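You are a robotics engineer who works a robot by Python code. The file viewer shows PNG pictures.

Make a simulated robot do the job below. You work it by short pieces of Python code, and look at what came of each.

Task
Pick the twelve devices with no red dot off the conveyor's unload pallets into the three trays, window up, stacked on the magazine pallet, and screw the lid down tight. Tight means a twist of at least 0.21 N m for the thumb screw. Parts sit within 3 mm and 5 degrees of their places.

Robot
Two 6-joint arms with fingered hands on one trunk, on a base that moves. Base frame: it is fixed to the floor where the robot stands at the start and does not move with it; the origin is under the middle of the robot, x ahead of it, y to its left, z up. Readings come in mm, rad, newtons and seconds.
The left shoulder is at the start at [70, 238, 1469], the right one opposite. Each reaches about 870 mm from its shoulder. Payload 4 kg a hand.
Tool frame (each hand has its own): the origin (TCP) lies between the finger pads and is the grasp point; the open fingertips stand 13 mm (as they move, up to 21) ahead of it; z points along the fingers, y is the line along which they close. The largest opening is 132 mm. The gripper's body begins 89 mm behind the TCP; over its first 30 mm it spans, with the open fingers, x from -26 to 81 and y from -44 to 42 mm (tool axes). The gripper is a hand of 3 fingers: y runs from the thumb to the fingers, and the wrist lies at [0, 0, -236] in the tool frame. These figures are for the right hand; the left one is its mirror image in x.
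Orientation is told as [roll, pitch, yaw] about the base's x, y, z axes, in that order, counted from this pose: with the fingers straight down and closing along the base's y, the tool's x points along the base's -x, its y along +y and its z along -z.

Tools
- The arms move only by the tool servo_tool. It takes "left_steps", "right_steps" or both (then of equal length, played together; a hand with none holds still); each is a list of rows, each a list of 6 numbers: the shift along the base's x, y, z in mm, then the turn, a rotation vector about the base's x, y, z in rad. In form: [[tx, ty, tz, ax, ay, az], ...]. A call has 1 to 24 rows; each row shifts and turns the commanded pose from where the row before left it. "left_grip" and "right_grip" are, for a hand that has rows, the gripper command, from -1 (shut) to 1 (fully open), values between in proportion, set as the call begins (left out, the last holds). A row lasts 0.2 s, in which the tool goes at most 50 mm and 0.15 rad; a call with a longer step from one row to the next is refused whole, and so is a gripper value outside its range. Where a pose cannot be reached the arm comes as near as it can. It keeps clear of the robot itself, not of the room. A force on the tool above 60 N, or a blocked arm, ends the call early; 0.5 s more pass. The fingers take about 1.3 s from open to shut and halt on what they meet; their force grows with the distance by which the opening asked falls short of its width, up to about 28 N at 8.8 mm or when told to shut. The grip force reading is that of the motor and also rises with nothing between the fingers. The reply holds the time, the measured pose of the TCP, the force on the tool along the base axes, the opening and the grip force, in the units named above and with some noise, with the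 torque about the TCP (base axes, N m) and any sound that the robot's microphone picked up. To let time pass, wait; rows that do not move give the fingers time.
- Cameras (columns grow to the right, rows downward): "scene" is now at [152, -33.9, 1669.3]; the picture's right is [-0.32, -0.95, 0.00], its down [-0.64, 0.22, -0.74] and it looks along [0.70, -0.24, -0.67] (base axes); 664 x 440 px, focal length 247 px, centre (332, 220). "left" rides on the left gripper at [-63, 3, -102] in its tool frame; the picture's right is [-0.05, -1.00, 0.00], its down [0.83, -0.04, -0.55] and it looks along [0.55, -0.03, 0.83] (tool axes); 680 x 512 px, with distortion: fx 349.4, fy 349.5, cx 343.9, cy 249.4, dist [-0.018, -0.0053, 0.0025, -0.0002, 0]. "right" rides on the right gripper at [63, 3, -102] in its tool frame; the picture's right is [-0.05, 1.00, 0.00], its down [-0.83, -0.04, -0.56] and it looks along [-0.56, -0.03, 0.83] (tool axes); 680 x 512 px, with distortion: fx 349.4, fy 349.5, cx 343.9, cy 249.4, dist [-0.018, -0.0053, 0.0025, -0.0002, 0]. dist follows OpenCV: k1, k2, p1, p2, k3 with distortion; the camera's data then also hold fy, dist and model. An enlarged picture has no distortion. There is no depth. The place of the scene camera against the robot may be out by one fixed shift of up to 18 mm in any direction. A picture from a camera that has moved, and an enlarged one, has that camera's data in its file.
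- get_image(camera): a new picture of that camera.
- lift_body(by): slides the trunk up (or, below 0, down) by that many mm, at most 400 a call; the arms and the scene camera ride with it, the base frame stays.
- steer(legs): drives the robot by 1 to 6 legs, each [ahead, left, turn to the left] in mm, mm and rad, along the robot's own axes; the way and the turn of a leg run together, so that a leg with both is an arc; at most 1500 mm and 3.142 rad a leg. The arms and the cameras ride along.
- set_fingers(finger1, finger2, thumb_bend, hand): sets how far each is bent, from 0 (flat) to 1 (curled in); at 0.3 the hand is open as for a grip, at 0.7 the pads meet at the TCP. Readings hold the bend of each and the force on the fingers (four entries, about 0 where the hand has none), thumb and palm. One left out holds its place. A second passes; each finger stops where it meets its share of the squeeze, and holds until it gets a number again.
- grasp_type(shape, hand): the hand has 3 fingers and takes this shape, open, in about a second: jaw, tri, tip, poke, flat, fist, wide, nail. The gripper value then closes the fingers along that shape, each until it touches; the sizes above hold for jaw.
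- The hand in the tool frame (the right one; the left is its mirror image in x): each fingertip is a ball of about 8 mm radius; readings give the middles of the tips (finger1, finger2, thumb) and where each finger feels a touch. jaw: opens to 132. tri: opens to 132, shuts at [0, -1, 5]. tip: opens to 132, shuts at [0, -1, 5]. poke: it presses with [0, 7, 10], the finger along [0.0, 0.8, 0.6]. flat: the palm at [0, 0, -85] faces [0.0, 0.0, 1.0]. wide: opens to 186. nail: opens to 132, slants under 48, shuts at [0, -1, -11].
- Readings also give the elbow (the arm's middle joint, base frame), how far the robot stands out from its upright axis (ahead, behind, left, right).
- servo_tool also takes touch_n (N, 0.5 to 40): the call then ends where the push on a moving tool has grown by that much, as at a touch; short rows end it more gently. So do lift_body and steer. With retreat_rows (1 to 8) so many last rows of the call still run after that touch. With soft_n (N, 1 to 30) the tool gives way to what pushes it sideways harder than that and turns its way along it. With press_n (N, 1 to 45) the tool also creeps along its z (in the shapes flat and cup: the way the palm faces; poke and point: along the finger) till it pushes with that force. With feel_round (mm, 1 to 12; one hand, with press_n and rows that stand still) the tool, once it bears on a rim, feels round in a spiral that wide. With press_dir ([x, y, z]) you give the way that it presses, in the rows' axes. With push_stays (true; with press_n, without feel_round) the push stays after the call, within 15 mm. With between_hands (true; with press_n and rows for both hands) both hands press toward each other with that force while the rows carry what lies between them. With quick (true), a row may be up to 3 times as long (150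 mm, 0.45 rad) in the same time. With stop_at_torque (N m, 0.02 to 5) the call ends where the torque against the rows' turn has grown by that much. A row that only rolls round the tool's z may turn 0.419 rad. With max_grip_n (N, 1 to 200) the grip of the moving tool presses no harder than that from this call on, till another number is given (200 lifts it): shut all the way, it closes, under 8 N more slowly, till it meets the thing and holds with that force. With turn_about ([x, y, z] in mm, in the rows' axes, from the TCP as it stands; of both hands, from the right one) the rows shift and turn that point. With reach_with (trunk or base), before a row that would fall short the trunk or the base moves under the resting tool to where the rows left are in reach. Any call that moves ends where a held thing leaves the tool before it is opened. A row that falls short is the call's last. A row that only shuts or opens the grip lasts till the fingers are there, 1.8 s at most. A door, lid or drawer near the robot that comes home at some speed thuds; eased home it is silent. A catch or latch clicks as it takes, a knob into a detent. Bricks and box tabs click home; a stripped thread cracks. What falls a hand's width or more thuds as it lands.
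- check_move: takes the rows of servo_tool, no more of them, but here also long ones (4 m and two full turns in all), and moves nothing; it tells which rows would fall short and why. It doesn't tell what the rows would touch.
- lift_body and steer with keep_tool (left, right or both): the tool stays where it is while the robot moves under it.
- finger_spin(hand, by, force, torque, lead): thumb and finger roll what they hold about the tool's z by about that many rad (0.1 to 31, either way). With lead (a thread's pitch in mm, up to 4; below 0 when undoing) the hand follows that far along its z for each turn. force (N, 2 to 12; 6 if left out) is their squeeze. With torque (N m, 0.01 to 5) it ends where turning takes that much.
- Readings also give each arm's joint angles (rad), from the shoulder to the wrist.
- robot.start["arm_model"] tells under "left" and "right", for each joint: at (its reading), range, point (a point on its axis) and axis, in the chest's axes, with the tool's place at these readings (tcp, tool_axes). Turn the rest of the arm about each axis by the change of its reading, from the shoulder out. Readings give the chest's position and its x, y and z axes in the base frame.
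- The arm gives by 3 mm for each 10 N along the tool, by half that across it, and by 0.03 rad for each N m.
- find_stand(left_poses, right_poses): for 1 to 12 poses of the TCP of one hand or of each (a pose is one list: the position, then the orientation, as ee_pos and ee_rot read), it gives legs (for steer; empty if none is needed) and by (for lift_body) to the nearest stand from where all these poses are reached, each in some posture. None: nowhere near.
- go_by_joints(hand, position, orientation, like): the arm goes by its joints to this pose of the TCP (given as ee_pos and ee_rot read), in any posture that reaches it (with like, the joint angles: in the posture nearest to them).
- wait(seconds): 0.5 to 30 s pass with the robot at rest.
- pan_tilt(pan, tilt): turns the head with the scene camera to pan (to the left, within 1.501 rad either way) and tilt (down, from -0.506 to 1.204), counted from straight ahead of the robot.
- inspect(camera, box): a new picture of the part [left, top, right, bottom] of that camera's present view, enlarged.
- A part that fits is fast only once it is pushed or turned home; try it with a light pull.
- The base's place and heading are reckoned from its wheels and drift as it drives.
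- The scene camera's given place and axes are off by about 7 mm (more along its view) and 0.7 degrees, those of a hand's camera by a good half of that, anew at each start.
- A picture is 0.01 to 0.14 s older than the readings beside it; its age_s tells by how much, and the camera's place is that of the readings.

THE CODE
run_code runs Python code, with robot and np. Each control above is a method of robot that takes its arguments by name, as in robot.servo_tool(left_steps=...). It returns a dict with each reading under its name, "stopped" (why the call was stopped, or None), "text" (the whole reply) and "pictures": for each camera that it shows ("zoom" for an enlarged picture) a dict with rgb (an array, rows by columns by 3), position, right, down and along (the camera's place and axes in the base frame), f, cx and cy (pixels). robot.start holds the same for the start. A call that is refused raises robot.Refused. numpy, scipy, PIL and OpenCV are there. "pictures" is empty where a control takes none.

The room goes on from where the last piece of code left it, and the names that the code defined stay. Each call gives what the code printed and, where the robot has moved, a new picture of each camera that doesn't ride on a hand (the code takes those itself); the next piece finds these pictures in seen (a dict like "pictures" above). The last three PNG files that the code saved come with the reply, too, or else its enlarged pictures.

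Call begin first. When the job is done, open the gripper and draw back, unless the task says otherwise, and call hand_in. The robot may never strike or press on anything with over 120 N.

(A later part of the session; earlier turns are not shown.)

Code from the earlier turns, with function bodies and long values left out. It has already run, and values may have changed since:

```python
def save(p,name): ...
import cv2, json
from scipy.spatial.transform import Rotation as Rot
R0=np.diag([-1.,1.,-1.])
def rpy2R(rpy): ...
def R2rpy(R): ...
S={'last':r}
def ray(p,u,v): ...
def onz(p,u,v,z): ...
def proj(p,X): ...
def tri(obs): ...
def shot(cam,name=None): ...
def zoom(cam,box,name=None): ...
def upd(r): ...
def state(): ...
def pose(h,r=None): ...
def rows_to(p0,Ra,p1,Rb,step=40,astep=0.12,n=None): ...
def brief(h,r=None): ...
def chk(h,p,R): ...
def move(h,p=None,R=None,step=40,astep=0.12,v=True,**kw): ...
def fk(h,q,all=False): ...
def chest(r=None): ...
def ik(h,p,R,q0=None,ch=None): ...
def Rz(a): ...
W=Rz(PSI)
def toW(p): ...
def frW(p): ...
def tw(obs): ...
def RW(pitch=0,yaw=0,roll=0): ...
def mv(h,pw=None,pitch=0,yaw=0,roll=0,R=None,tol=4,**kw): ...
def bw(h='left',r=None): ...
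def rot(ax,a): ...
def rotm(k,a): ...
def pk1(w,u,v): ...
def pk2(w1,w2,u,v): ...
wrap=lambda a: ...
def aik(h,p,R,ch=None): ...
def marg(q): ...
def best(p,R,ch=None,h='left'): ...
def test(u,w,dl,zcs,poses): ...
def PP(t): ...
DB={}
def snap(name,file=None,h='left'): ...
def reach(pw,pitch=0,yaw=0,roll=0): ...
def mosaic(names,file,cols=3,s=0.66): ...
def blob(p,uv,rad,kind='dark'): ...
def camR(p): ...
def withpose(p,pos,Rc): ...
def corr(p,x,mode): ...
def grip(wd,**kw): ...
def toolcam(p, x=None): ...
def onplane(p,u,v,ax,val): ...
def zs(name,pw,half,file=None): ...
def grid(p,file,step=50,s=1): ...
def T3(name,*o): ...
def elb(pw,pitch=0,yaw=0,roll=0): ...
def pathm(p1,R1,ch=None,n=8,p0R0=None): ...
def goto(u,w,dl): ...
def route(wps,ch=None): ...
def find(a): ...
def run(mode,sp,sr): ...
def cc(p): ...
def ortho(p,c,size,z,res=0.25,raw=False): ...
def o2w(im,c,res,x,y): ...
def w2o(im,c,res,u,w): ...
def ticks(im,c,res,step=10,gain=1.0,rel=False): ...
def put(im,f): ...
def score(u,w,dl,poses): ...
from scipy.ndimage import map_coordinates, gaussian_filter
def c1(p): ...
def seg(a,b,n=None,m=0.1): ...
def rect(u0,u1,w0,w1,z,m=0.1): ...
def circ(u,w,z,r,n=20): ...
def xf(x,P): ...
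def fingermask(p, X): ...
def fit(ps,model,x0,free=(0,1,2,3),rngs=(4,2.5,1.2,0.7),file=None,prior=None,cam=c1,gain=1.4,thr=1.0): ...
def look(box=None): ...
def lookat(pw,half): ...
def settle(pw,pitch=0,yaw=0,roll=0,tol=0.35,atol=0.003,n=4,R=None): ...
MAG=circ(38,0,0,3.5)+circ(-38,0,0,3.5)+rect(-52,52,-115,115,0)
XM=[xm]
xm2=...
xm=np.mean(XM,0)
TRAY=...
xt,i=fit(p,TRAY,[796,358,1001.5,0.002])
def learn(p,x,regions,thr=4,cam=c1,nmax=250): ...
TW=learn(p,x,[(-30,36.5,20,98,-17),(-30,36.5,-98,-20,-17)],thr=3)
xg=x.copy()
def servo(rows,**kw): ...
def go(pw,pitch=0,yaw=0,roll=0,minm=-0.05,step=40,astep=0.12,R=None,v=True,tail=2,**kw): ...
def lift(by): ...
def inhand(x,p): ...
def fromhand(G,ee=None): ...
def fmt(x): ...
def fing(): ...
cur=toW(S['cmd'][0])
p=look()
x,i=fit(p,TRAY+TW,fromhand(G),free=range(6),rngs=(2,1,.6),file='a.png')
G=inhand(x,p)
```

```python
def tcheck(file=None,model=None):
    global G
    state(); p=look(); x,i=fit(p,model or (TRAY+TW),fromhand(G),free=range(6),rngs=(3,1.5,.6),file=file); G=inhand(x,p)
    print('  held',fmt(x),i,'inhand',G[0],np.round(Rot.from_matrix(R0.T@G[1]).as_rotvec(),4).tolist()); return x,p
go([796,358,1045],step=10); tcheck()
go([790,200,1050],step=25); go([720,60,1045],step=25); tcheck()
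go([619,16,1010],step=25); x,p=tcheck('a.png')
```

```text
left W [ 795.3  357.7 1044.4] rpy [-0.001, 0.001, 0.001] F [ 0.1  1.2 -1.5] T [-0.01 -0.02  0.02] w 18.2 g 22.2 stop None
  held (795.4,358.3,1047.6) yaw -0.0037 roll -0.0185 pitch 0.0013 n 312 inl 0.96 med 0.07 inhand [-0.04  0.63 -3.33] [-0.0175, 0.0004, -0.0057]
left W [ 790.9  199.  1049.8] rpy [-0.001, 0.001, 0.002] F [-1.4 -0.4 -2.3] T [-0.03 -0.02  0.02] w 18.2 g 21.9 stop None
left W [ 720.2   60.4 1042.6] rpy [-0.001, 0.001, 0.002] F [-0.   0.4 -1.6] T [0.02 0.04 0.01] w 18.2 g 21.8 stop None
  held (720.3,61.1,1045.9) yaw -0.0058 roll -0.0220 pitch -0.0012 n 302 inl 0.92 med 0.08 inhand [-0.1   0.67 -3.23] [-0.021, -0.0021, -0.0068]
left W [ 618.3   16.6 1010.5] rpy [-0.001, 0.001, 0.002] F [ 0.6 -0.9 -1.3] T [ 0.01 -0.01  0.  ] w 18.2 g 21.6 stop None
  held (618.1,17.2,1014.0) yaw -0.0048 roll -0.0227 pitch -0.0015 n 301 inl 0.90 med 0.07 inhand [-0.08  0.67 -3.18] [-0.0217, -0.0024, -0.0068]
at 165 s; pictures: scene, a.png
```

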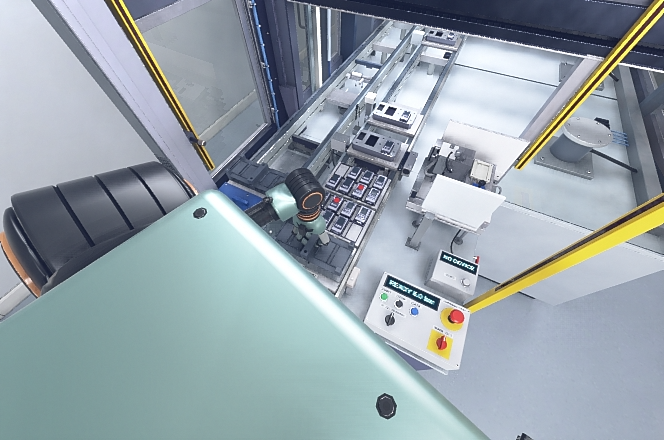

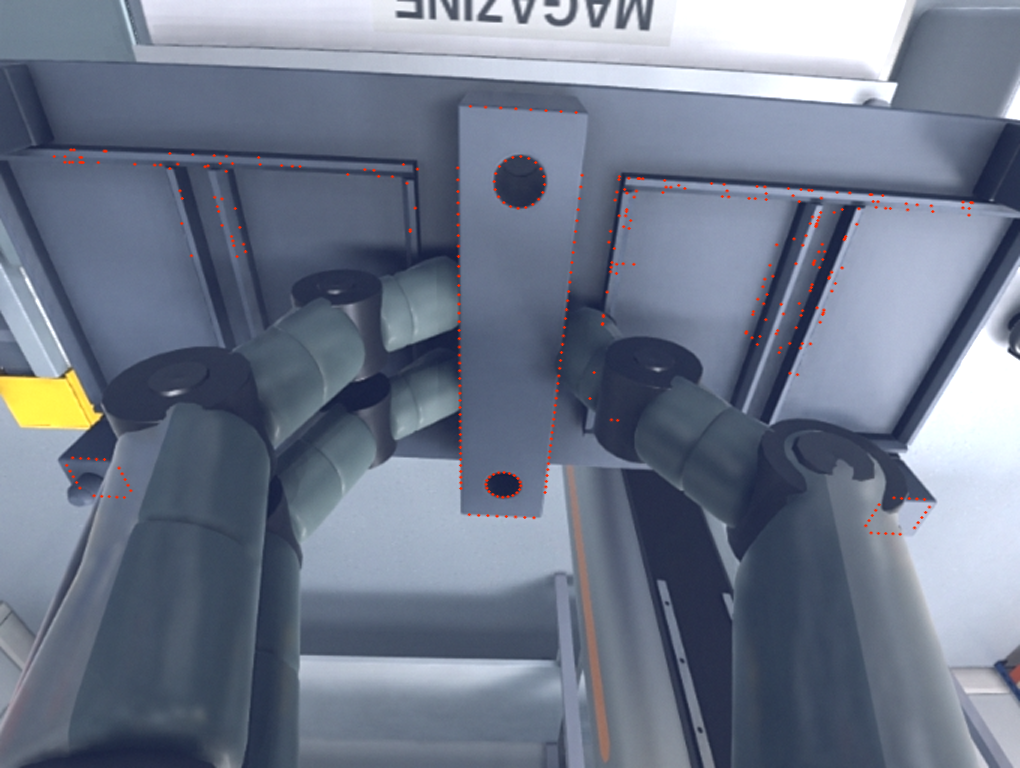

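```python
def handfor(x,G):
    Rx=W@Rot.from_euler('xyz',[x[4] if len(x)>4 else 0,x[5] if len(x)>5 else 0,x[3]]).as_matrix(); Re=Rx@G[1].T; return toW(frW(x[:3])-Re@G[0]),Re
LAB=learn(DB['mag2'],xm2,[(58,76,-40,40,-8)],thr=8,nmax=160)
BAND=LAB+seg((52,-114,0),(52,114,0),m=.03)
for n in('mag1','mag2'):
    x,i=fit(DB[n],BAND,xm,free=(0,1,3),rngs=(1.5,1,.6)); print(fmt(x),i)
print(fmt(XM[0]),fmt(xm2))
pw,Re=handfor([xm[0],xm[1],xm[2]+25+15,xm[3]],G)
go(pw,R=Re,step=10); x,p=tcheck()
xb,i=fit(p,BAND,xm,free=(0,1,3),rngs=(1.5,1,.6),file='a.png',gain=1); print('mag',fmt(xb),i)
```

```text
(619.2,16.2,932.9) yaw 0.0026 roll 0.0000 pitch 0.0000 n 135 inl 1.00 med 0.07
(619.2,16.3,932.9) yaw 0.0009 roll 0.0000 pitch 0.0000 n 251 inl 1.00 med 0.08
(619.2,16.4,933.1) yaw 0.0024 roll 0.0000 pitch 0.0000 (619.1,16.3,932.5) yaw 0.0006 roll 0.0000 pitch 0.0000
left W [618.7  15.2 969. ] rpy [0.019, 0.005, 0.01] F [ 0.4 -0.5 -1.9] T [-0.01  0.01  0.01] w 18.2 g 22.4 stop None
  held (618.6,15.8,972.4) yaw 0.0033 roll -0.0031 pitch 0.0025 n 307 inl 0.92 med 0.08 inhand [-0.09  0.68 -3.18] [-0.022, -0.0025, -0.0067]
mag (619.2,15.2,932.9) yaw 0.0027 roll 0.0000 pitch 0.0000 n 124 inl 0.88 med 0.07
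at 167 s; pictures: scene, a.png
```

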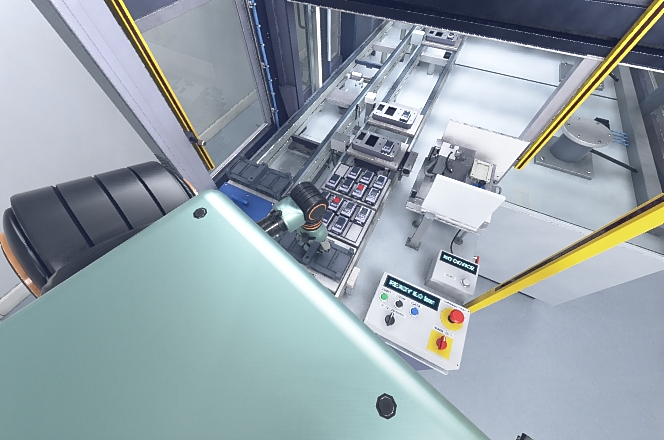

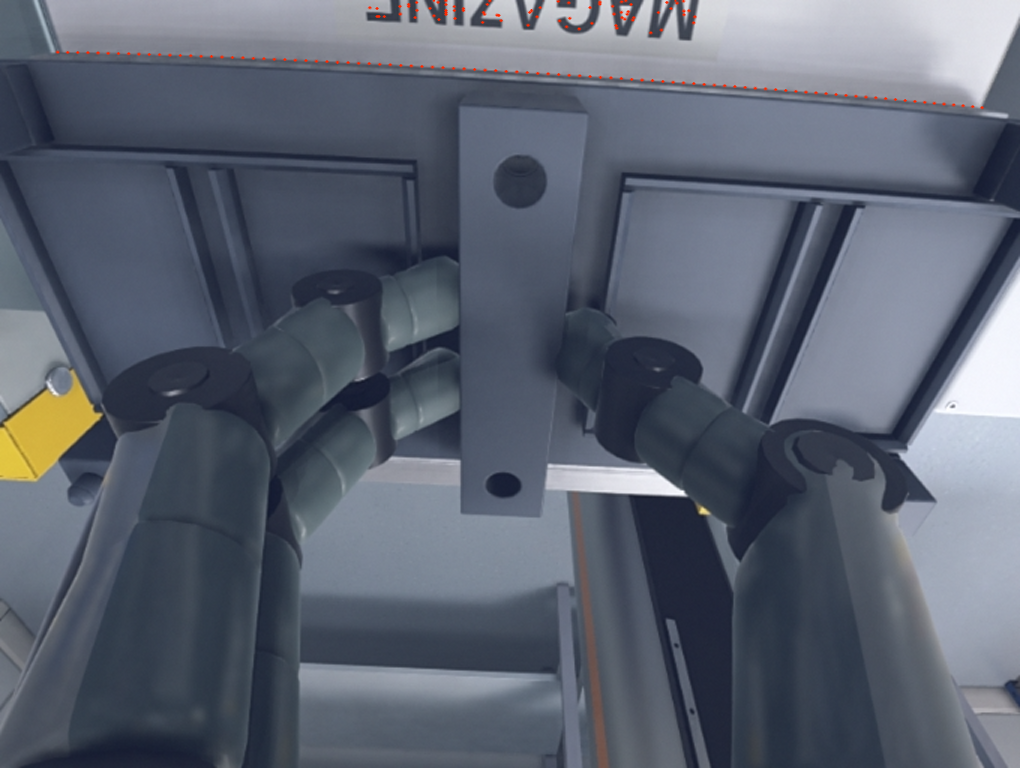

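```python
cur=toW(S['cmd'][0]); Re=S['cmd'][1]
r=go(cur+[0.5,-0.5,-18],R=Re,step=1.5,touch_n=4,tail=0); state(); bw()
x,p=tcheck('a.png'); xb,i=fit(p,BAND,xm,free=(0,1,3),rngs=(1.5,1,.6)); print('mag',fmt(xb),i)
```

```text
left W [619.1  16.1 956.3] rpy [0.019, 0.005, 0.012] F [ 0.   0.  -0.5] T [ 0.01 -0.01  0.  ] w 18.1 g 21.6 stop stopped in row 13 (left hand): the force on the tool changed by as much as was asked; the commanded pose now lies on the row's line, as far along as the tool got
Traceback (most recent call last):
  File "code46", line 3, in <module>
    r=go(cur+[0.5,-0.5,-18],R=Re,step=1.5,touch_n=4,tail=0); state(); bw()
  File "code43", line 44, in go
    if r['stopped'] and not('touch_n' in kw and 'touch' in r['stopped']): raise RuntimeError(r['stopped'])
                                                                          ^^^^^^^^^^^^^^^^^^^^^^^^^^^^^^^^
RuntimeError: stopped in row 13 (left hand): the force on the tool changed by as much as was asked; the commanded pose now lies on the row's line, as far along as the tool got
at 170 s; pictures: scene
```

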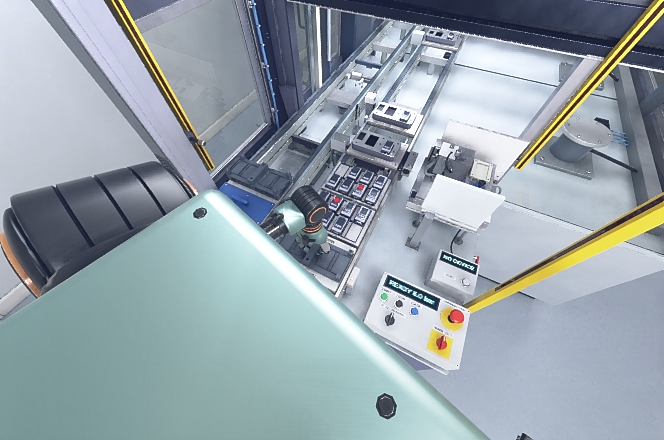

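```python
def go(pw,pitch=0,yaw=0,roll=0,minm=-0.05,step=40,astep=0.12,R=None,v=True,tail=2,**kw):
    R=R if R is not None else RW(pitch,yaw,roll); p1=frW(pw)
    if np.linalg.norm(p1-pose('left')[0])>20 or np.linalg.norm(Rot.from_matrix(R@pose('left')[1].T).as_rotvec())>.1:
        ms=pathm(p1,R)
        if ms.min()<minm: raise RuntimeError(f'path margin {ms}')
    rows=rows_to(*S['cmd'],p1,R,step,astep)+[[0]*6]*tail
    while rows:
        r=servo(rows[:24],**kw); rows=rows[24:]
        if r['stopped']: break
        if 'out of reach' in r['text']: bw(); raise RuntimeError([l for l in r['text'].split('\n') if 'out of reach' in l])
    if v: bw()
    if r['stopped'] and not('touch_n' in kw and 'as was asked' in r['stopped']): raise RuntimeError(r['stopped'])
    return r
def bw(h='left',r=None):
    r=r or S['last']; p,R=pose(h,r); st=r['stopped']
    if st and 'as was asked' in st: st='TOUCH '+st[8:18]
    snd=[l for l in r['text'].split('\n') if 'sound' in l.lower() or 'heard' in l.lower()]
    print('W',toW(p).round(1),'rpy',np.round(R2rpy(W.T@R),3).tolist(),'F',toW(r[h+'_ft_force']).round(1),'T',toW(r[h+'_torque']).round(2),'w',r[h+'_width'],'g',r[h+'_grip_force'],st or '',snd or '')
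state(); bw()
x,p=tcheck('a.png'); xb,i=fit(p,BAND,xm,free=(0,1,3),rngs=(1.5,1,.6)); print('mag',fmt(xb),i)
```

```text
W [618.9  15.6 956.4] rpy [0.019, 0.005, 0.01] F [ 0.2  0.4 -1.2] T [-0.03 -0.01 -0.03] w 18.1 g 21.7  
  held (619.0,16.1,959.6) yaw 0.0050 roll -0.0026 pitch 0.0001 n 308 inl 0.90 med 0.08 inhand [-0.07  0.65 -3.22] [-0.0216, -0.005, -0.007]
mag (619.2,16.3,932.9) yaw -0.0058 roll 0.0000 pitch 0.0000 n 127 inl 0.77 med 0.16
at 171 s; pictures: scene, a.png
```

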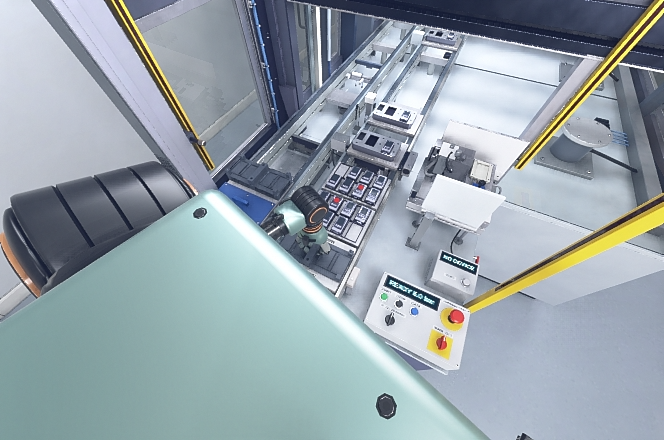

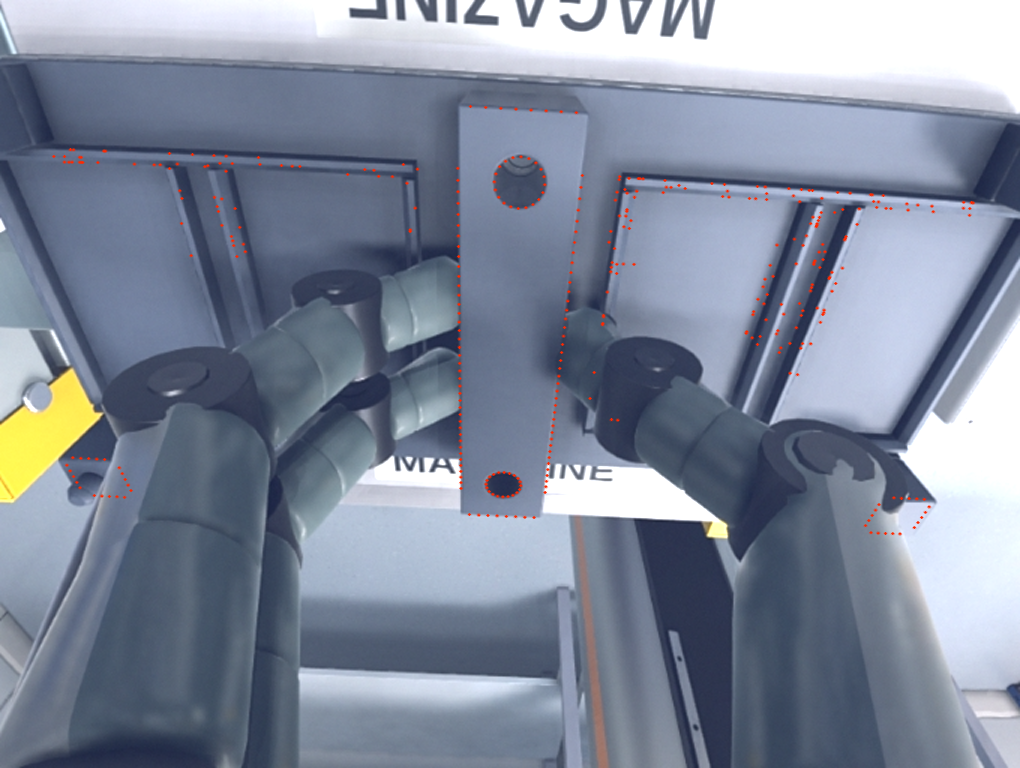

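```python
cur=toW(S['cmd'][0]); Re=S['cmd'][1]
go(cur+[0,0,-2],R=Re,step=1,tail=3); x,p=tcheck()
grip(42); bw()
go([619,16,1000],step=10); state()
p=look(); xT,i=fit(p,TRAY,[619,16,958.5,.003],free=range(6),file='a.png'); print(fmt(xT),i)
```

```text
W [617.9  14.5 955.2] rpy [0.019, 0.003, 0.01] F [ 0.3 -0.5  2.5] T [-0.01 -0.01  0.  ] w 18.2 g 22.1  
  held (617.9,15.1,958.7) yaw 0.0013 roll -0.0023 pitch -0.0010 n 311 inl 0.89 med 0.08 inhand [-0.03  0.61 -3.53] [-0.0213, -0.0041, -0.0087]
W [617.7  14.5 954.7] rpy [0.019, 0.005, 0.01] F [ 0.  -0.4 -0.5] T [0.04 0.03 0.  ] w 41.8 g 0.1  
W [ 618.1   16.5 1000.7] rpy [0.006, -0.003, 0.004] F [ 0.7  0.4 -0.2] T [ 0.   -0.04  0.  ] w 41.8 g 0.1  
(618.8,16.4,960.9) yaw -0.0038 roll 0.0011 pitch -0.0162 n 172 inl 0.70 med 0.20
at 177 s; pictures: scene, a.png
```

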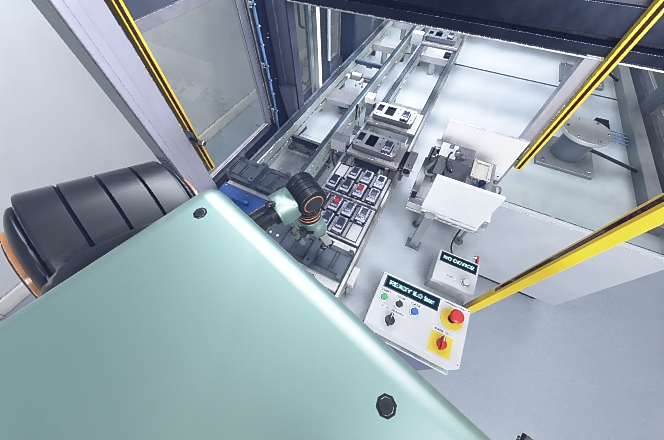

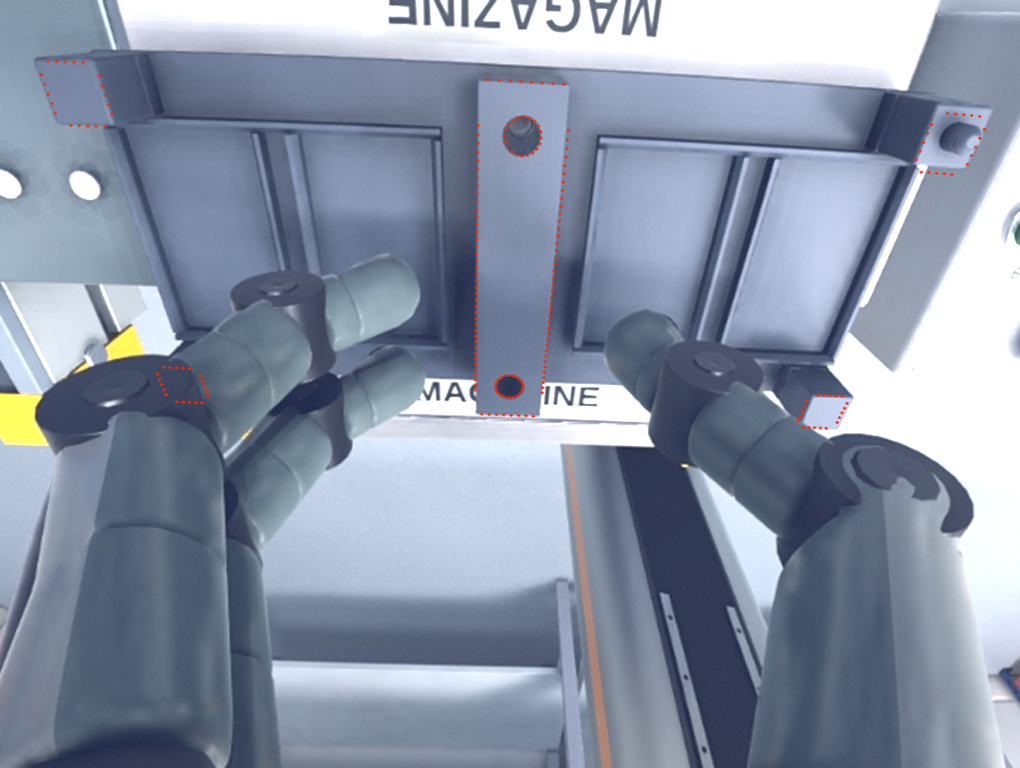

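```python
RIB=circ(38,0,0,4.5)+circ(-38,0,0,4.5)+rect(-50,50,-11,11,0)
xT,i=fit(p,RIB+TW,[619,16,958.5,.003],free=range(6),rngs=(2,1.2,.6)); print(fmt(xT),i)
xT,i=fit(p,RIB+TW,[619,16,958.5,.003],rngs=(2,1.2,.6)); print(fmt(xT),i)
put(np.vstack([ticks(ortho(c1(p),xT,(120,250),z,0.2,raw=True),xT,0.2,gain=1.3,rel=True) for z in(xT[2]-17,xT[2])]),'a.png')
DB['T1']=p
```

```text
(618.4,16.4,960.2) yaw 0.0033 roll -0.0001 pitch -0.0057 n 307 inl 0.78 med 0.13
(618.5,16.4,960.2) yaw 0.0033 roll 0.0000 pitch 0.0000 n 308 inl 0.78 med 0.13
at 177 s; pictures: a.png
```

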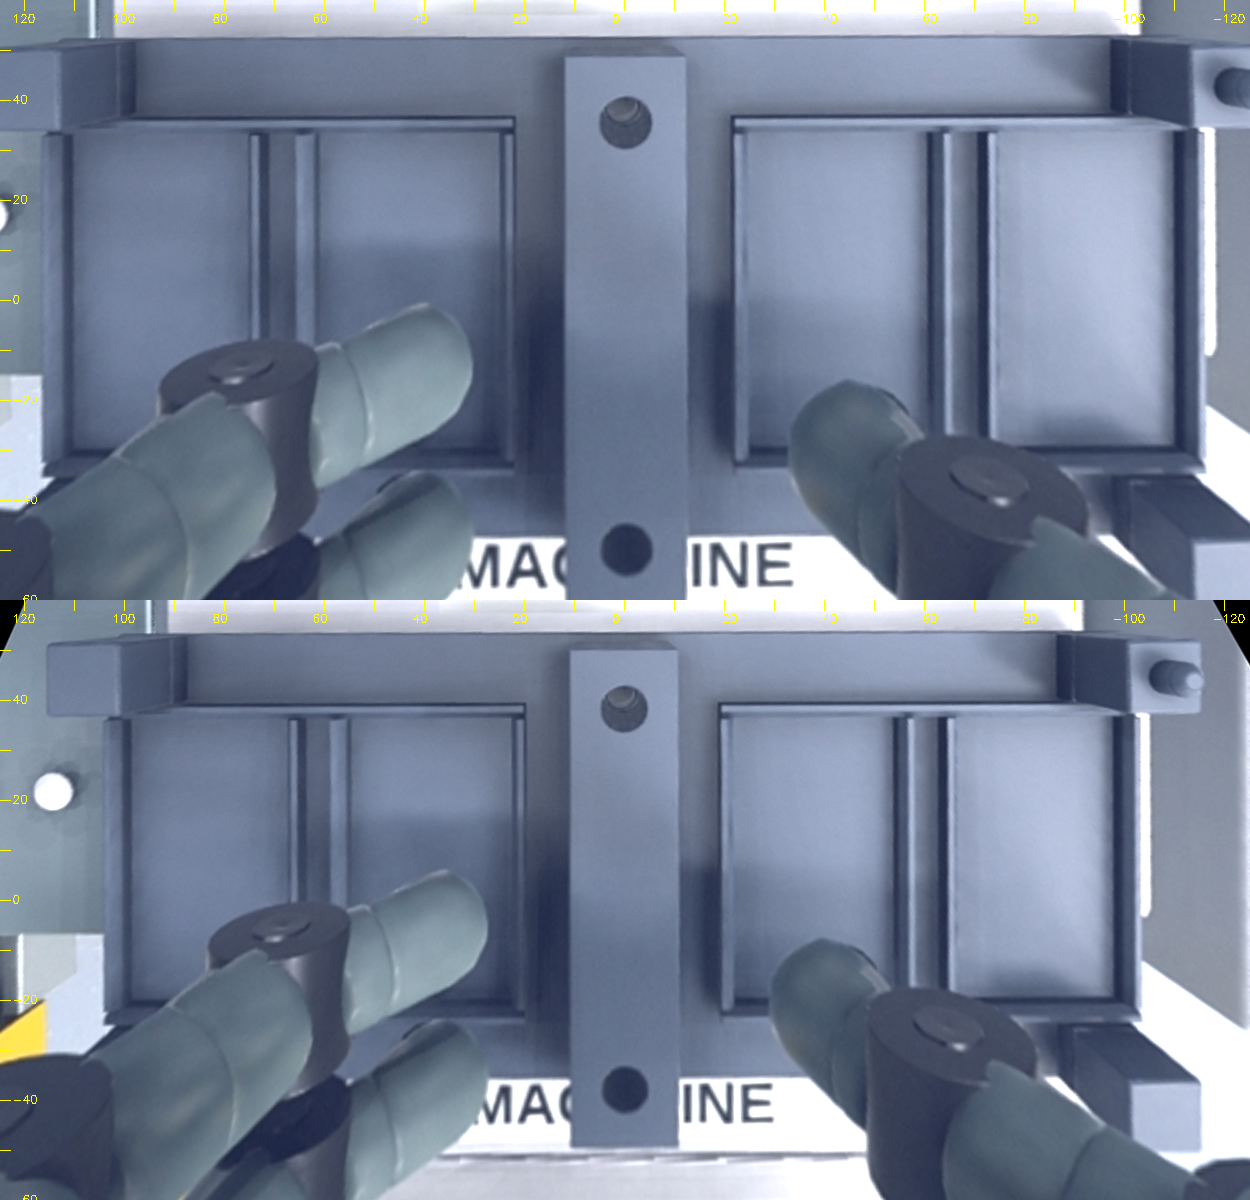

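```python
DEV=rect(-3.7,23.5,-10.7,10.7,0)+rect(-22.2,27.8,-14.5,14.5,0)
xs=[]
for n in('dA','dB','dC'):
    x,i=fit(DB[n],DEV,[751.5,-10,944.5,0],rngs=(3,1.5,.7,.4),cam=cc); print(n,fmt(x),i); xs.append(x)
def orthox(p,x,size,dz,res=0.1,gain=1.0):
    H,Wd=int(size[0]/res),int(size[1]/res); ii,jj=np.mgrid[0:H,0:Wd]
    P=np.stack([-(ii.ravel()-(H-1)/2)*res,-(jj.ravel()-(Wd-1)/2)*res,np.full(ii.size,dz)],1)
    uv=proj(p,xf(np.array(x),P)).astype(np.float32).reshape(H,Wd,2)
    return ticks(cv2.remap(np.asarray(p['rgb']).astype(np.uint8),uv[...,0],uv[...,1],cv2.INTER_CUBIC),(0,0),res,step=5,gain=gain)
put(np.hstack([orthox(cc(DB[n]),x,(76,48),0) for n,x in zip(('dA','dB','dC'),xs)]),'a.png')
```

```text
dA (750.3,-10.4,944.9) yaw 0.0005 roll 0.0000 pitch 0.0000 n 92 inl 0.92 med 0.06
dB (752.8,-10.0,944.7) yaw 0.0051 roll 0.0000 pitch 0.0000 n 86 inl 0.93 med 0.04
dC (750.1,-10.8,944.5) yaw -0.0004 roll 0.0000 pitch 0.0000 n 96 inl 0.91 med 0.07
at 177 s; pictures: a.png
```

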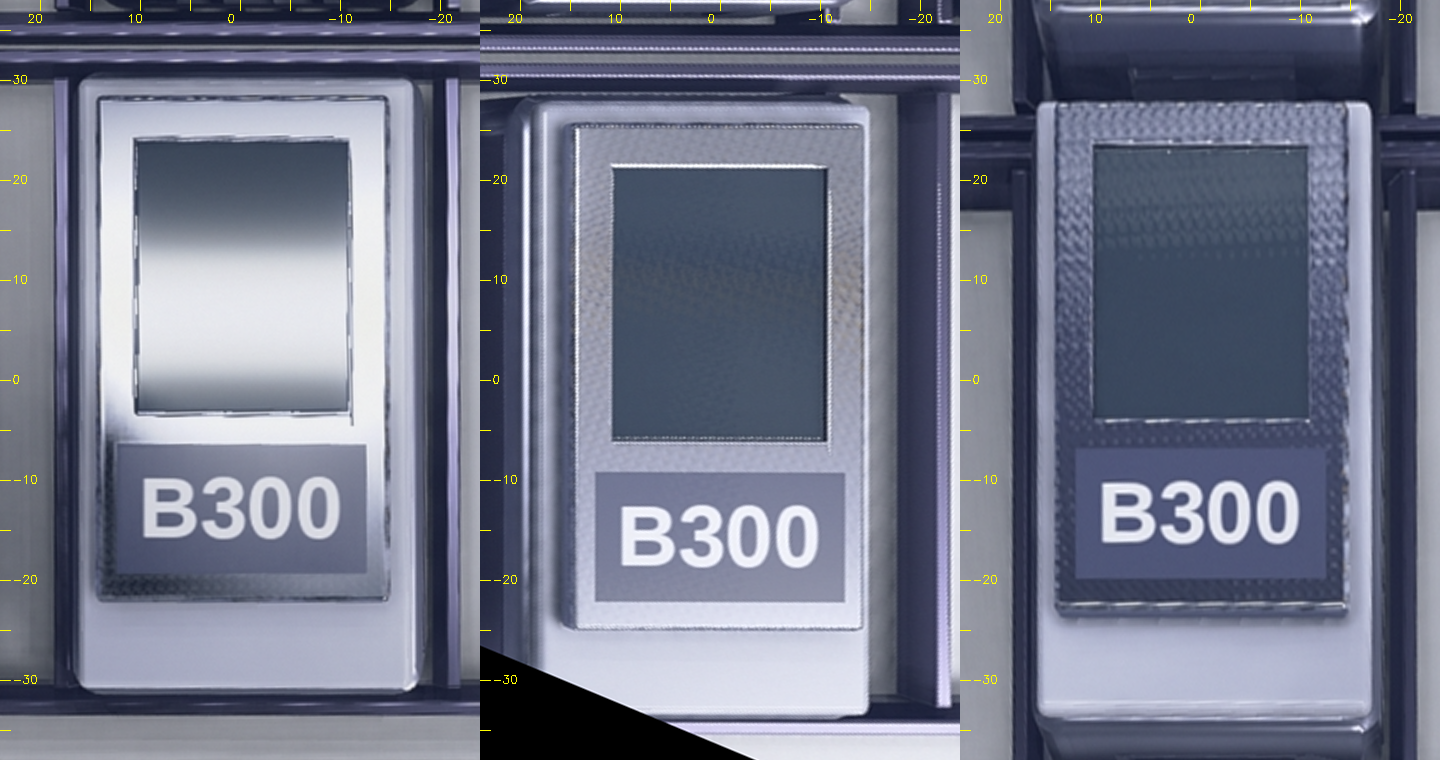

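```python
DEV=rect(-3.1,24.2,-10.6,10.6,0)+rect(-21.8,28.4,-14.3,14.3,0)+rect(-19.1,-6.2,-12.5,12.5,0)
xA=xs[0]+[-0.2,0,0,0,0,0]
TXT=learn(DB['dA'],xA,[(-17,-8.5,-11,11,0)],thr=5,cam=cc,nmax=70); print(len(TXT))
def orth0(c,x,size,dz=0,res=0.2,off=(0,0)):
    H,Wd=int(size[0]/res),int(size[1]/res); ii,jj=np.mgrid[0:H,0:Wd]
    P=np.stack([off[0]-(ii.ravel()-(H-1)/2)*res,off[1]-(jj.ravel()-(Wd-1)/2)*res,np.full(ii.size,dz)],1)
    uv=proj(c,xf(np.array(x,float),P)).astype(np.float32).reshape(H,Wd,2)
    return cv2.remap(np.asarray(c['rgb']).astype(np.float32).mean(2),uv[...,0],uv[...,1],cv2.INTER_LINEAR)
TPL=orth0(cc(DB['dA']),xA,(10,23),off=(-12.7,0))
def dfit(p,x0,rng=8,free=(0,1,2,3),file=None,prior=(5,5,1.0,.1,.05,.05)):
    x=np.array(list(x0)+[0]*(6-len(x0)),float)
    o=orth0(c1(p),x,(10+2*rng,23+2*rng),off=(-12.7,0)); m=cv2.matchTemplate(o,TPL,cv2.TM_CCOEFF_NORMED)
    _,sc,_,(j,i)=cv2.minMaxLoc(m); d=np.array([-(i-(m.shape[0]-1)/2)*.2,-(j-(m.shape[1]-1)/2)*.2,0])
    if sc>0.5: x[:3]=toW(xf(x,d[None])[0])
    x,inf=fit(p,DEV+TXT,x,free=free,rngs=(1.2,.8,.5),file=file,prior=prior,gain=1.0,thr=2)
    return x,f'ncc {sc:.2f} '+inf
UR=[752.5,823.5,917,988]; WC=[97.4,43.4,-10.6,-64.6]; ZP=944.6
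go([700,60,1010]); go([UR[0],WC[0],975]); grip(37,max_grip_n=12); state()
p=lookat([UR[0],WC[0]-20,ZP],190)
xd,i=dfit(p,[UR[0],WC[0],ZP,0],file='a.png'); print(fmt(xd),i)
xn,i=dfit(p,[UR[0],WC[1],ZP,0]); print(fmt(xn),i); fing()
```

```text
70
W [ 698.7   59.9 1009.4] rpy [0.002, -0.002, -0.009] F [ 0.3  1.  -0.4] T [-0.01 -0.01 -0.03] w 41.8 g 0.0  
W [750.6  98.1 972. ] rpy [0.002, -0.002, -0.009] F [-0.  -0.3 -0.4] T [0.   0.   0.04] w 41.8 g 0.1  
(750.6,97.5,943.8) yaw -0.0055 roll 0.0000 pitch 0.0000 ncc 0.96 n 196 inl 0.93 med 0.08
(752.5,44.4,947.4) yaw 0.0048 roll 0.0000 pitch 0.0000 ncc 0.34 n 73 inl 0.85 med 0.07
   tips [[-12.3, 26.2, 5.0], [11.6, 25.7, 5.7], [-0.6, -28.2, 4.3]] ff [0.1, 0.0, 0.0, 0.1, 0.1, 0.1]
at 181 s; pictures: scene, a.png
```

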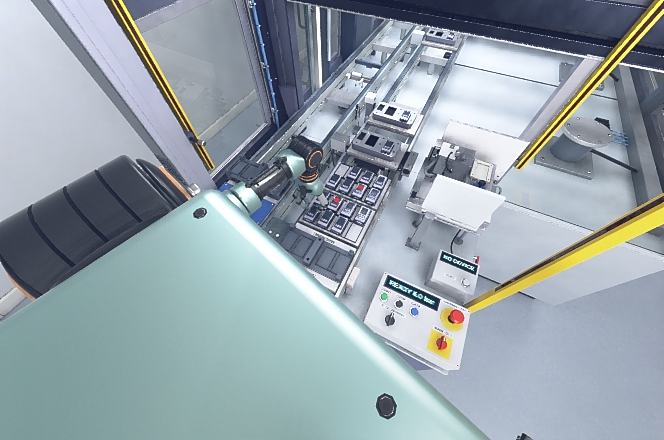

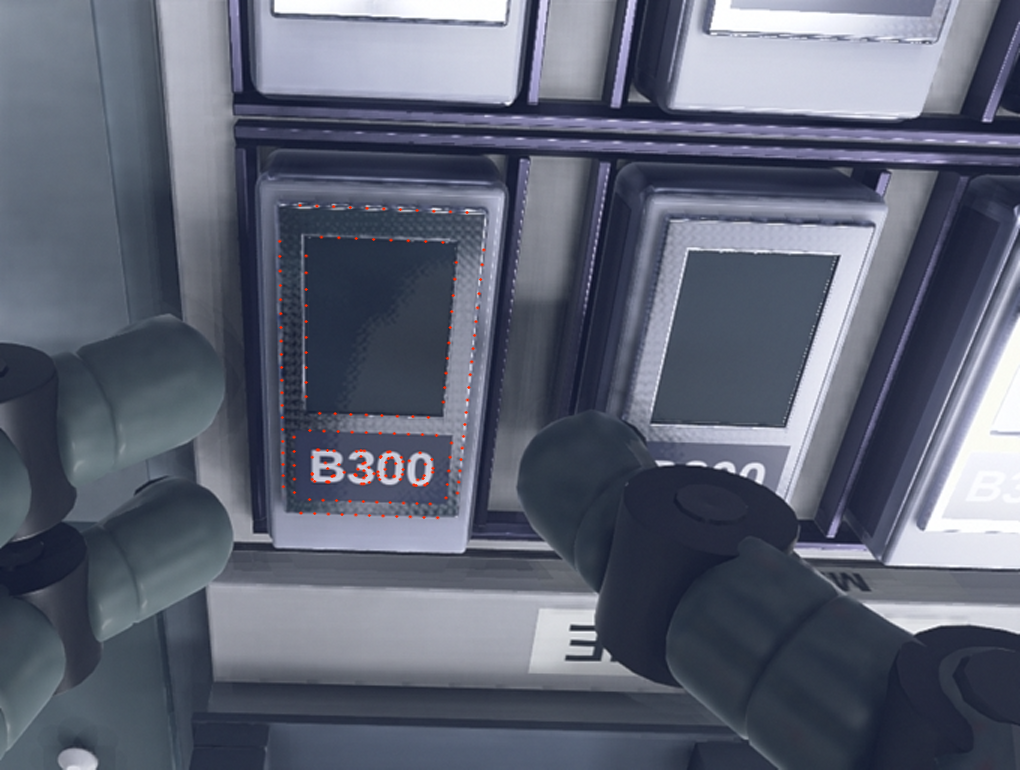

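```python
def rel(d,dyaw=0,**kw):
    return go(toW(S['cmd'][0])+np.array(d,float),R=Rz(dyaw)@S['cmd'][1],**kw)
def yawW(): return R2rpy(W.T@pose('left')[1])[2]
def align(xd,off,yaw0=0,tol=0.7,n=4,pitch=0):
    # bring the TCP over the device by relative steps, measured anew each time
    for k in range(n):
        state(); p=lookat(xd[:3],170); xd,i=dfit(p,xd); cur=toW(p['ee'][0])
        e=xd[:2]+off-cur[:2]; ey=wrap(xd[3]+yaw0-yawW()); print('  dev',fmt(xd),i,'err',e.round(1),round(ey,3))
        if (np.abs(e)<tol).all() and abs(ey)<0.02 or k==n-1: break
        rel([e[0]*.7,e[1]*.7,0],ey*.7 if abs(ey)>.012 else 0,v=False)
    return xd,p
go([xd[0],xd[1]+.7,958],yaw=xd[3],step=8)
xd,p=align(xd,[0,.7],tol=np.array([1.5,.6]))
r=rel([0,0,942.6-toW(pose('left')[0])[2]],step=1.5,touch_n=3,tail=1); state(); bw(); fing()
p=lookat(xd[:3],170); x,i=dfit(p,xd,file='a.png'); print(fmt(x),i,inhand(x,p)[0])
```

```text
W [751.3  98.2 958.1] rpy [0.002, -0.002, -0.007] F [ 0.5 -0.7  0.5] T [-0.02  0.    0.  ] w 37.9 g 0.1  
  dev (750.3,97.2,944.1) yaw -0.0040 roll 0.0000 pitch 0.0000 ncc 0.96 n 194 inl 0.89 med 0.06 err [-1.2 -0.2] 0.003
W [752.4  97.6 942.6] rpy [0.002, -0.002, -0.007] F [-1.3  0.8  0.6] T [ 0.01  0.01 -0.03] w 37.7 g 0.0  
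W [752.5  97.5 942.7] rpy [0.004, -0.002, -0.007] F [-1.2  0.8 -0.1] T [ 0.04  0.02 -0.01] w 37.7 g 0.0  
   tips [[-12.3, 26.2, 5.0], [11.6, 25.7, 5.7], [-0.6, -28.2, 4.3]] ff [0.0, 0.0, 0.0, 0.0, 0.2, 0.0]
(750.9,96.9,943.9) yaw -0.0046 roll 0.0000 pitch 0.0000 ncc 0.96 n 187 inl 0.91 med 0.05 [ 1.59 -0.58 -1.16]
at 186 s; pictures: scene, a.png
```

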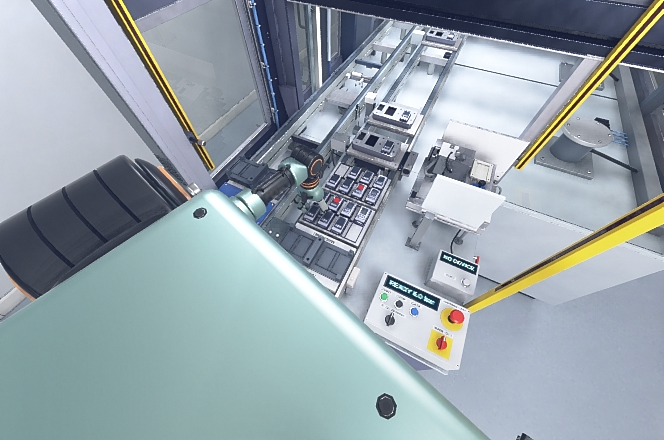

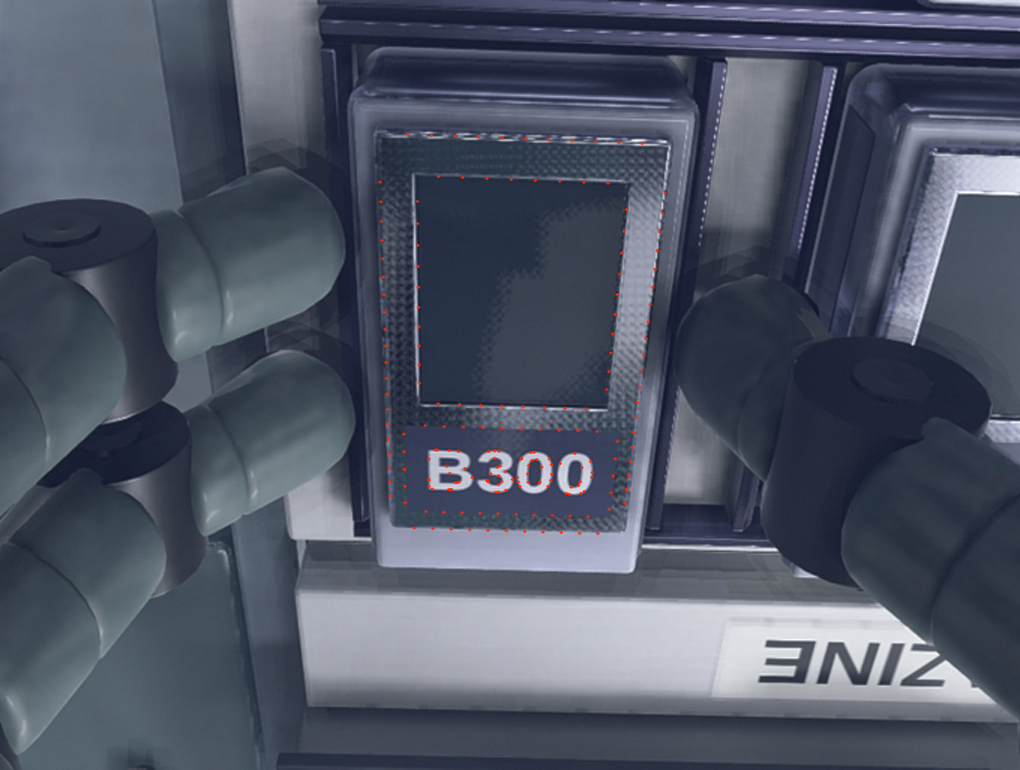

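```python
def dcheck(file=None):
    global G
    state(); x0=fromhand(G); p=lookat(x0[:3],170); x,i=dfit(p,x0,rng=4,free=range(6),file=file,prior=(5,5,3,.1,.1,.1)); G=inhand(x,p)
    print('  held',fmt(x),i,'inhand',G[0],'w',S['last']['left_width'],'ff',S['last']['left_finger forces']); return x,p
G=inhand(x,p)
grip(0,max_grip_n=12); dcheck()
rel([0,0,10],step=2,touch_n=6); dcheck()
rel([0,0,35],step=12); x,p=dcheck('a.png')
```

```text
held (750.9,97.4,944.2) yaw -0.0066 roll 0.0101 pitch -0.0094 ncc 0.95 n 187 inl 0.95 med 0.05 inhand [ 1.46 -0.21 -1.51] w 31.6 ff [5.3, 5.4, 0.0, 0.0, 10.5, 0.0]
W [750.9  96.4 951.4] rpy [0.004, -0.002, -0.007] F [-0.1 -0.1  0. ] T [-0.01  0.02 -0.02] w 31.6 g 11.8  
  held (749.6,96.4,952.8) yaw -0.0049 roll 0.0074 pitch -0.0053 ncc 0.95 n 195 inl 0.94 med 0.05 inhand [ 1.53 -0.21 -1.45] w 31.6 ff [5.2, 5.5, 0.0, 0.1, 10.3, 0.0]
W [753.3  97.9 987.7] rpy [0.002, -0.002, -0.007] F [-0.1  0.3  0.3] T [ 0.01  0.01 -0.03] w 31.6 g 11.9  
  held (752.0,97.9,989.4) yaw -0.0045 roll 0.0129 pitch -0.0011 ncc 0.96 n 199 inl 0.93 med 0.05 inhand [ 1.07 -0.19 -1.93] w 31.6 ff [5.2, 5.4, 0.0, 0.0, 10.4, 0.1]
at 191 s; pictures: scene, a.png
```

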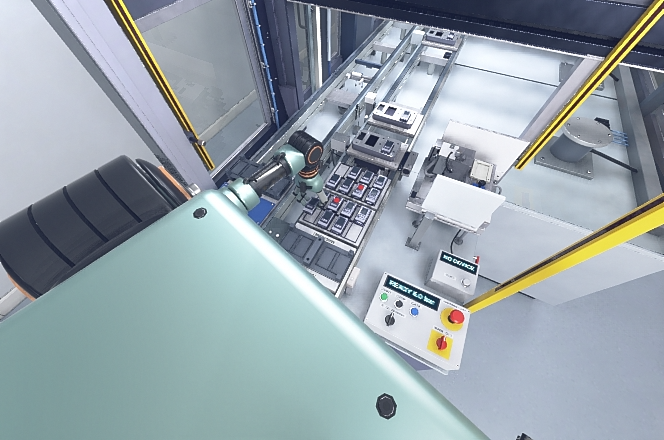

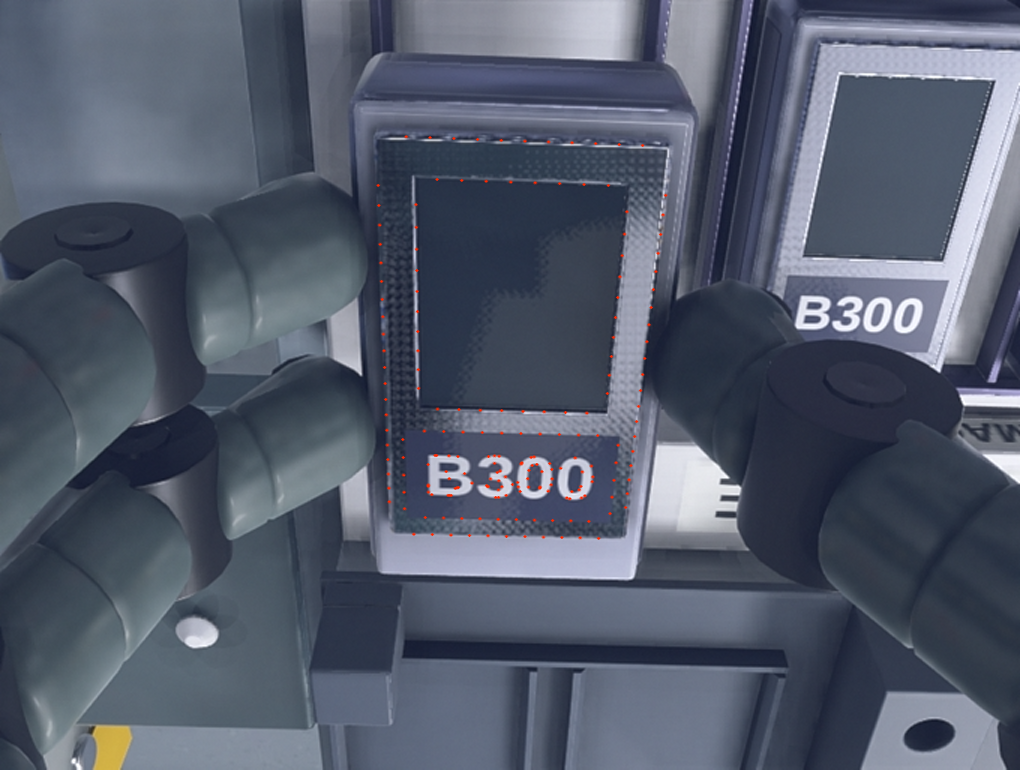

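```python
xT=np.array([618.6,16.3,958.9,0.003,0,0])
def pocket(xT,off): return np.r_[toW(xf(xT,np.array([[0,off,0.]]))[0])[:2],xT[2]-3.2,xT[3]]
tg=pocket(xT,93.7); print(tg)
pw,Re=handfor(tg+[0,0,42,0],G); go(pw,R=Re,step=30); state(); pH=look()
x,i=fit(pH,RIB,xT,rngs=(2.5,1.2,.6),prior=(3,3,1,.005,1,1)); print(fmt(x),i); xH=x
pw,Re=handfor(tg+[0,0,10,0],G); go(pw,R=Re,step=10); xdv,_=dcheck(); pL=look(); save(pL,'b.png'); save(pH,'a.png')
put(np.hstack([orthox(c1(q),np.r_[toW(xf(xT,np.array([[0,70.,0]]))[0]),xT[3:]],(110,110),-17,res=.17,gain=1.3) for q in(pH,pL)]),'c.png')
```

```text
[618.32 110.   955.7    0.  ]
W [620.  110.  995.8] rpy [-0.013, 0.0, 0.002] F [-0.6  0.5 -0.9] T [0.02 0.01 0.  ] w 31.7 g 12.0  
(618.7,13.6,954.7) yaw 0.0010 roll 0.0000 pitch 0.0000 n 106 inl 0.93 med 0.07
W [619.  109.5 964.4] rpy [-0.013, 0.0, 0.001] F [-0.   0.5 -0.3] T [ 0.01 -0.02  0.03] w 31.7 g 12.0  
  held (617.6,109.3,966.0) yaw 0.0027 roll -0.0063 pitch 0.0088 ncc 0.95 n 202 inl 0.92 med 0.05 inhand [ 1.25 -0.19 -1.51] w 31.7 ff [5.1, 5.3, 0.0, 0.0, 10.3, 0.1]
at 195 s; pictures: scene, b.png, a.png, c.png
```

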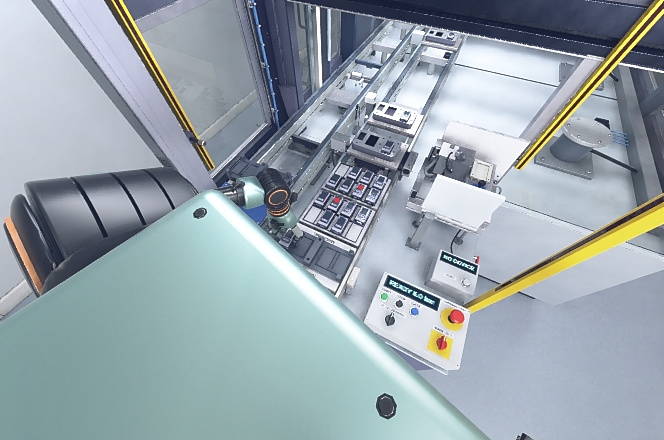

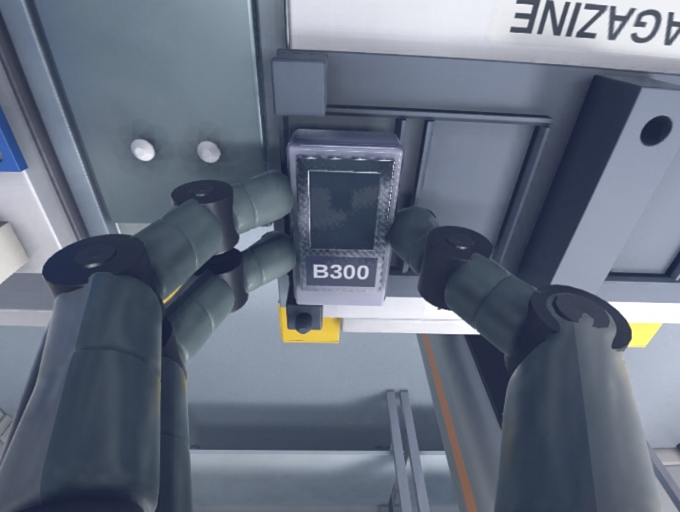

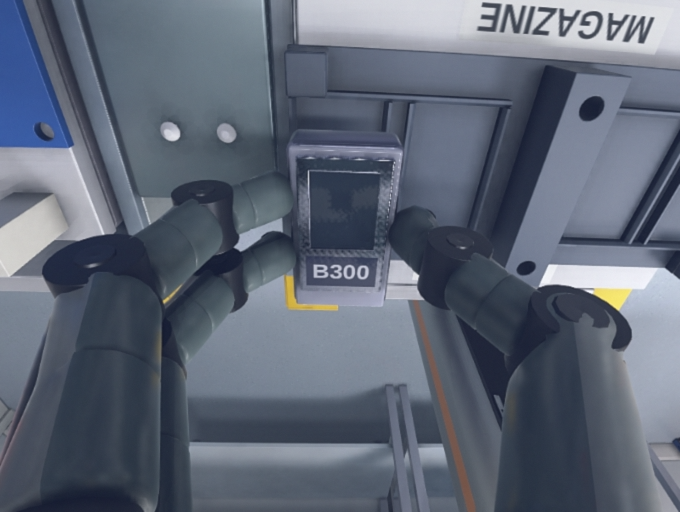

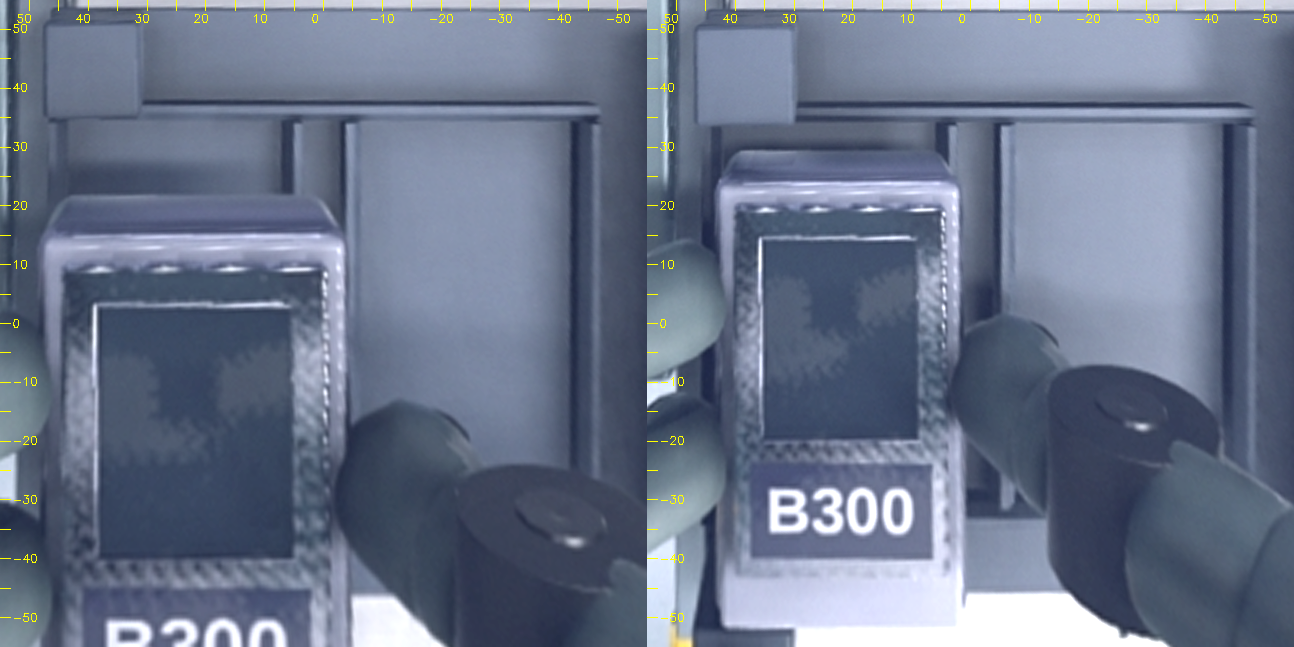

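```python
r=rel([1.0,-0.2,-15],step=1.2,touch_n=3,tail=0); x,p=dcheck('a.png'); bw()
```

```text
W [619.7 109.7 958.5] rpy [-0.013, 0.0, 0.001] F [ 1.1  0.8 -0.8] T [-0.01  0.05 -0.02] w 32.5 g 12.2 TOUCH in row 7 ( 
  held (618.4,109.4,960.5) yaw -0.0004 roll 0.0116 pitch -0.0264 ncc 0.95 n 202 inl 0.93 med 0.06 inhand [ 1.23 -0.38 -1.91] w 32.5 ff [5.6, 5.6, 0.1, 0.0, 10.8, 0.0]
W [619.7 109.7 958.6] rpy [-0.013, 0.0, 0.001] F [ 1.1  0.3 -0.2] T [ 0.01  0.01 -0.02] w 32.5 g 11.7
at 197 s; pictures: scene, a.png
```

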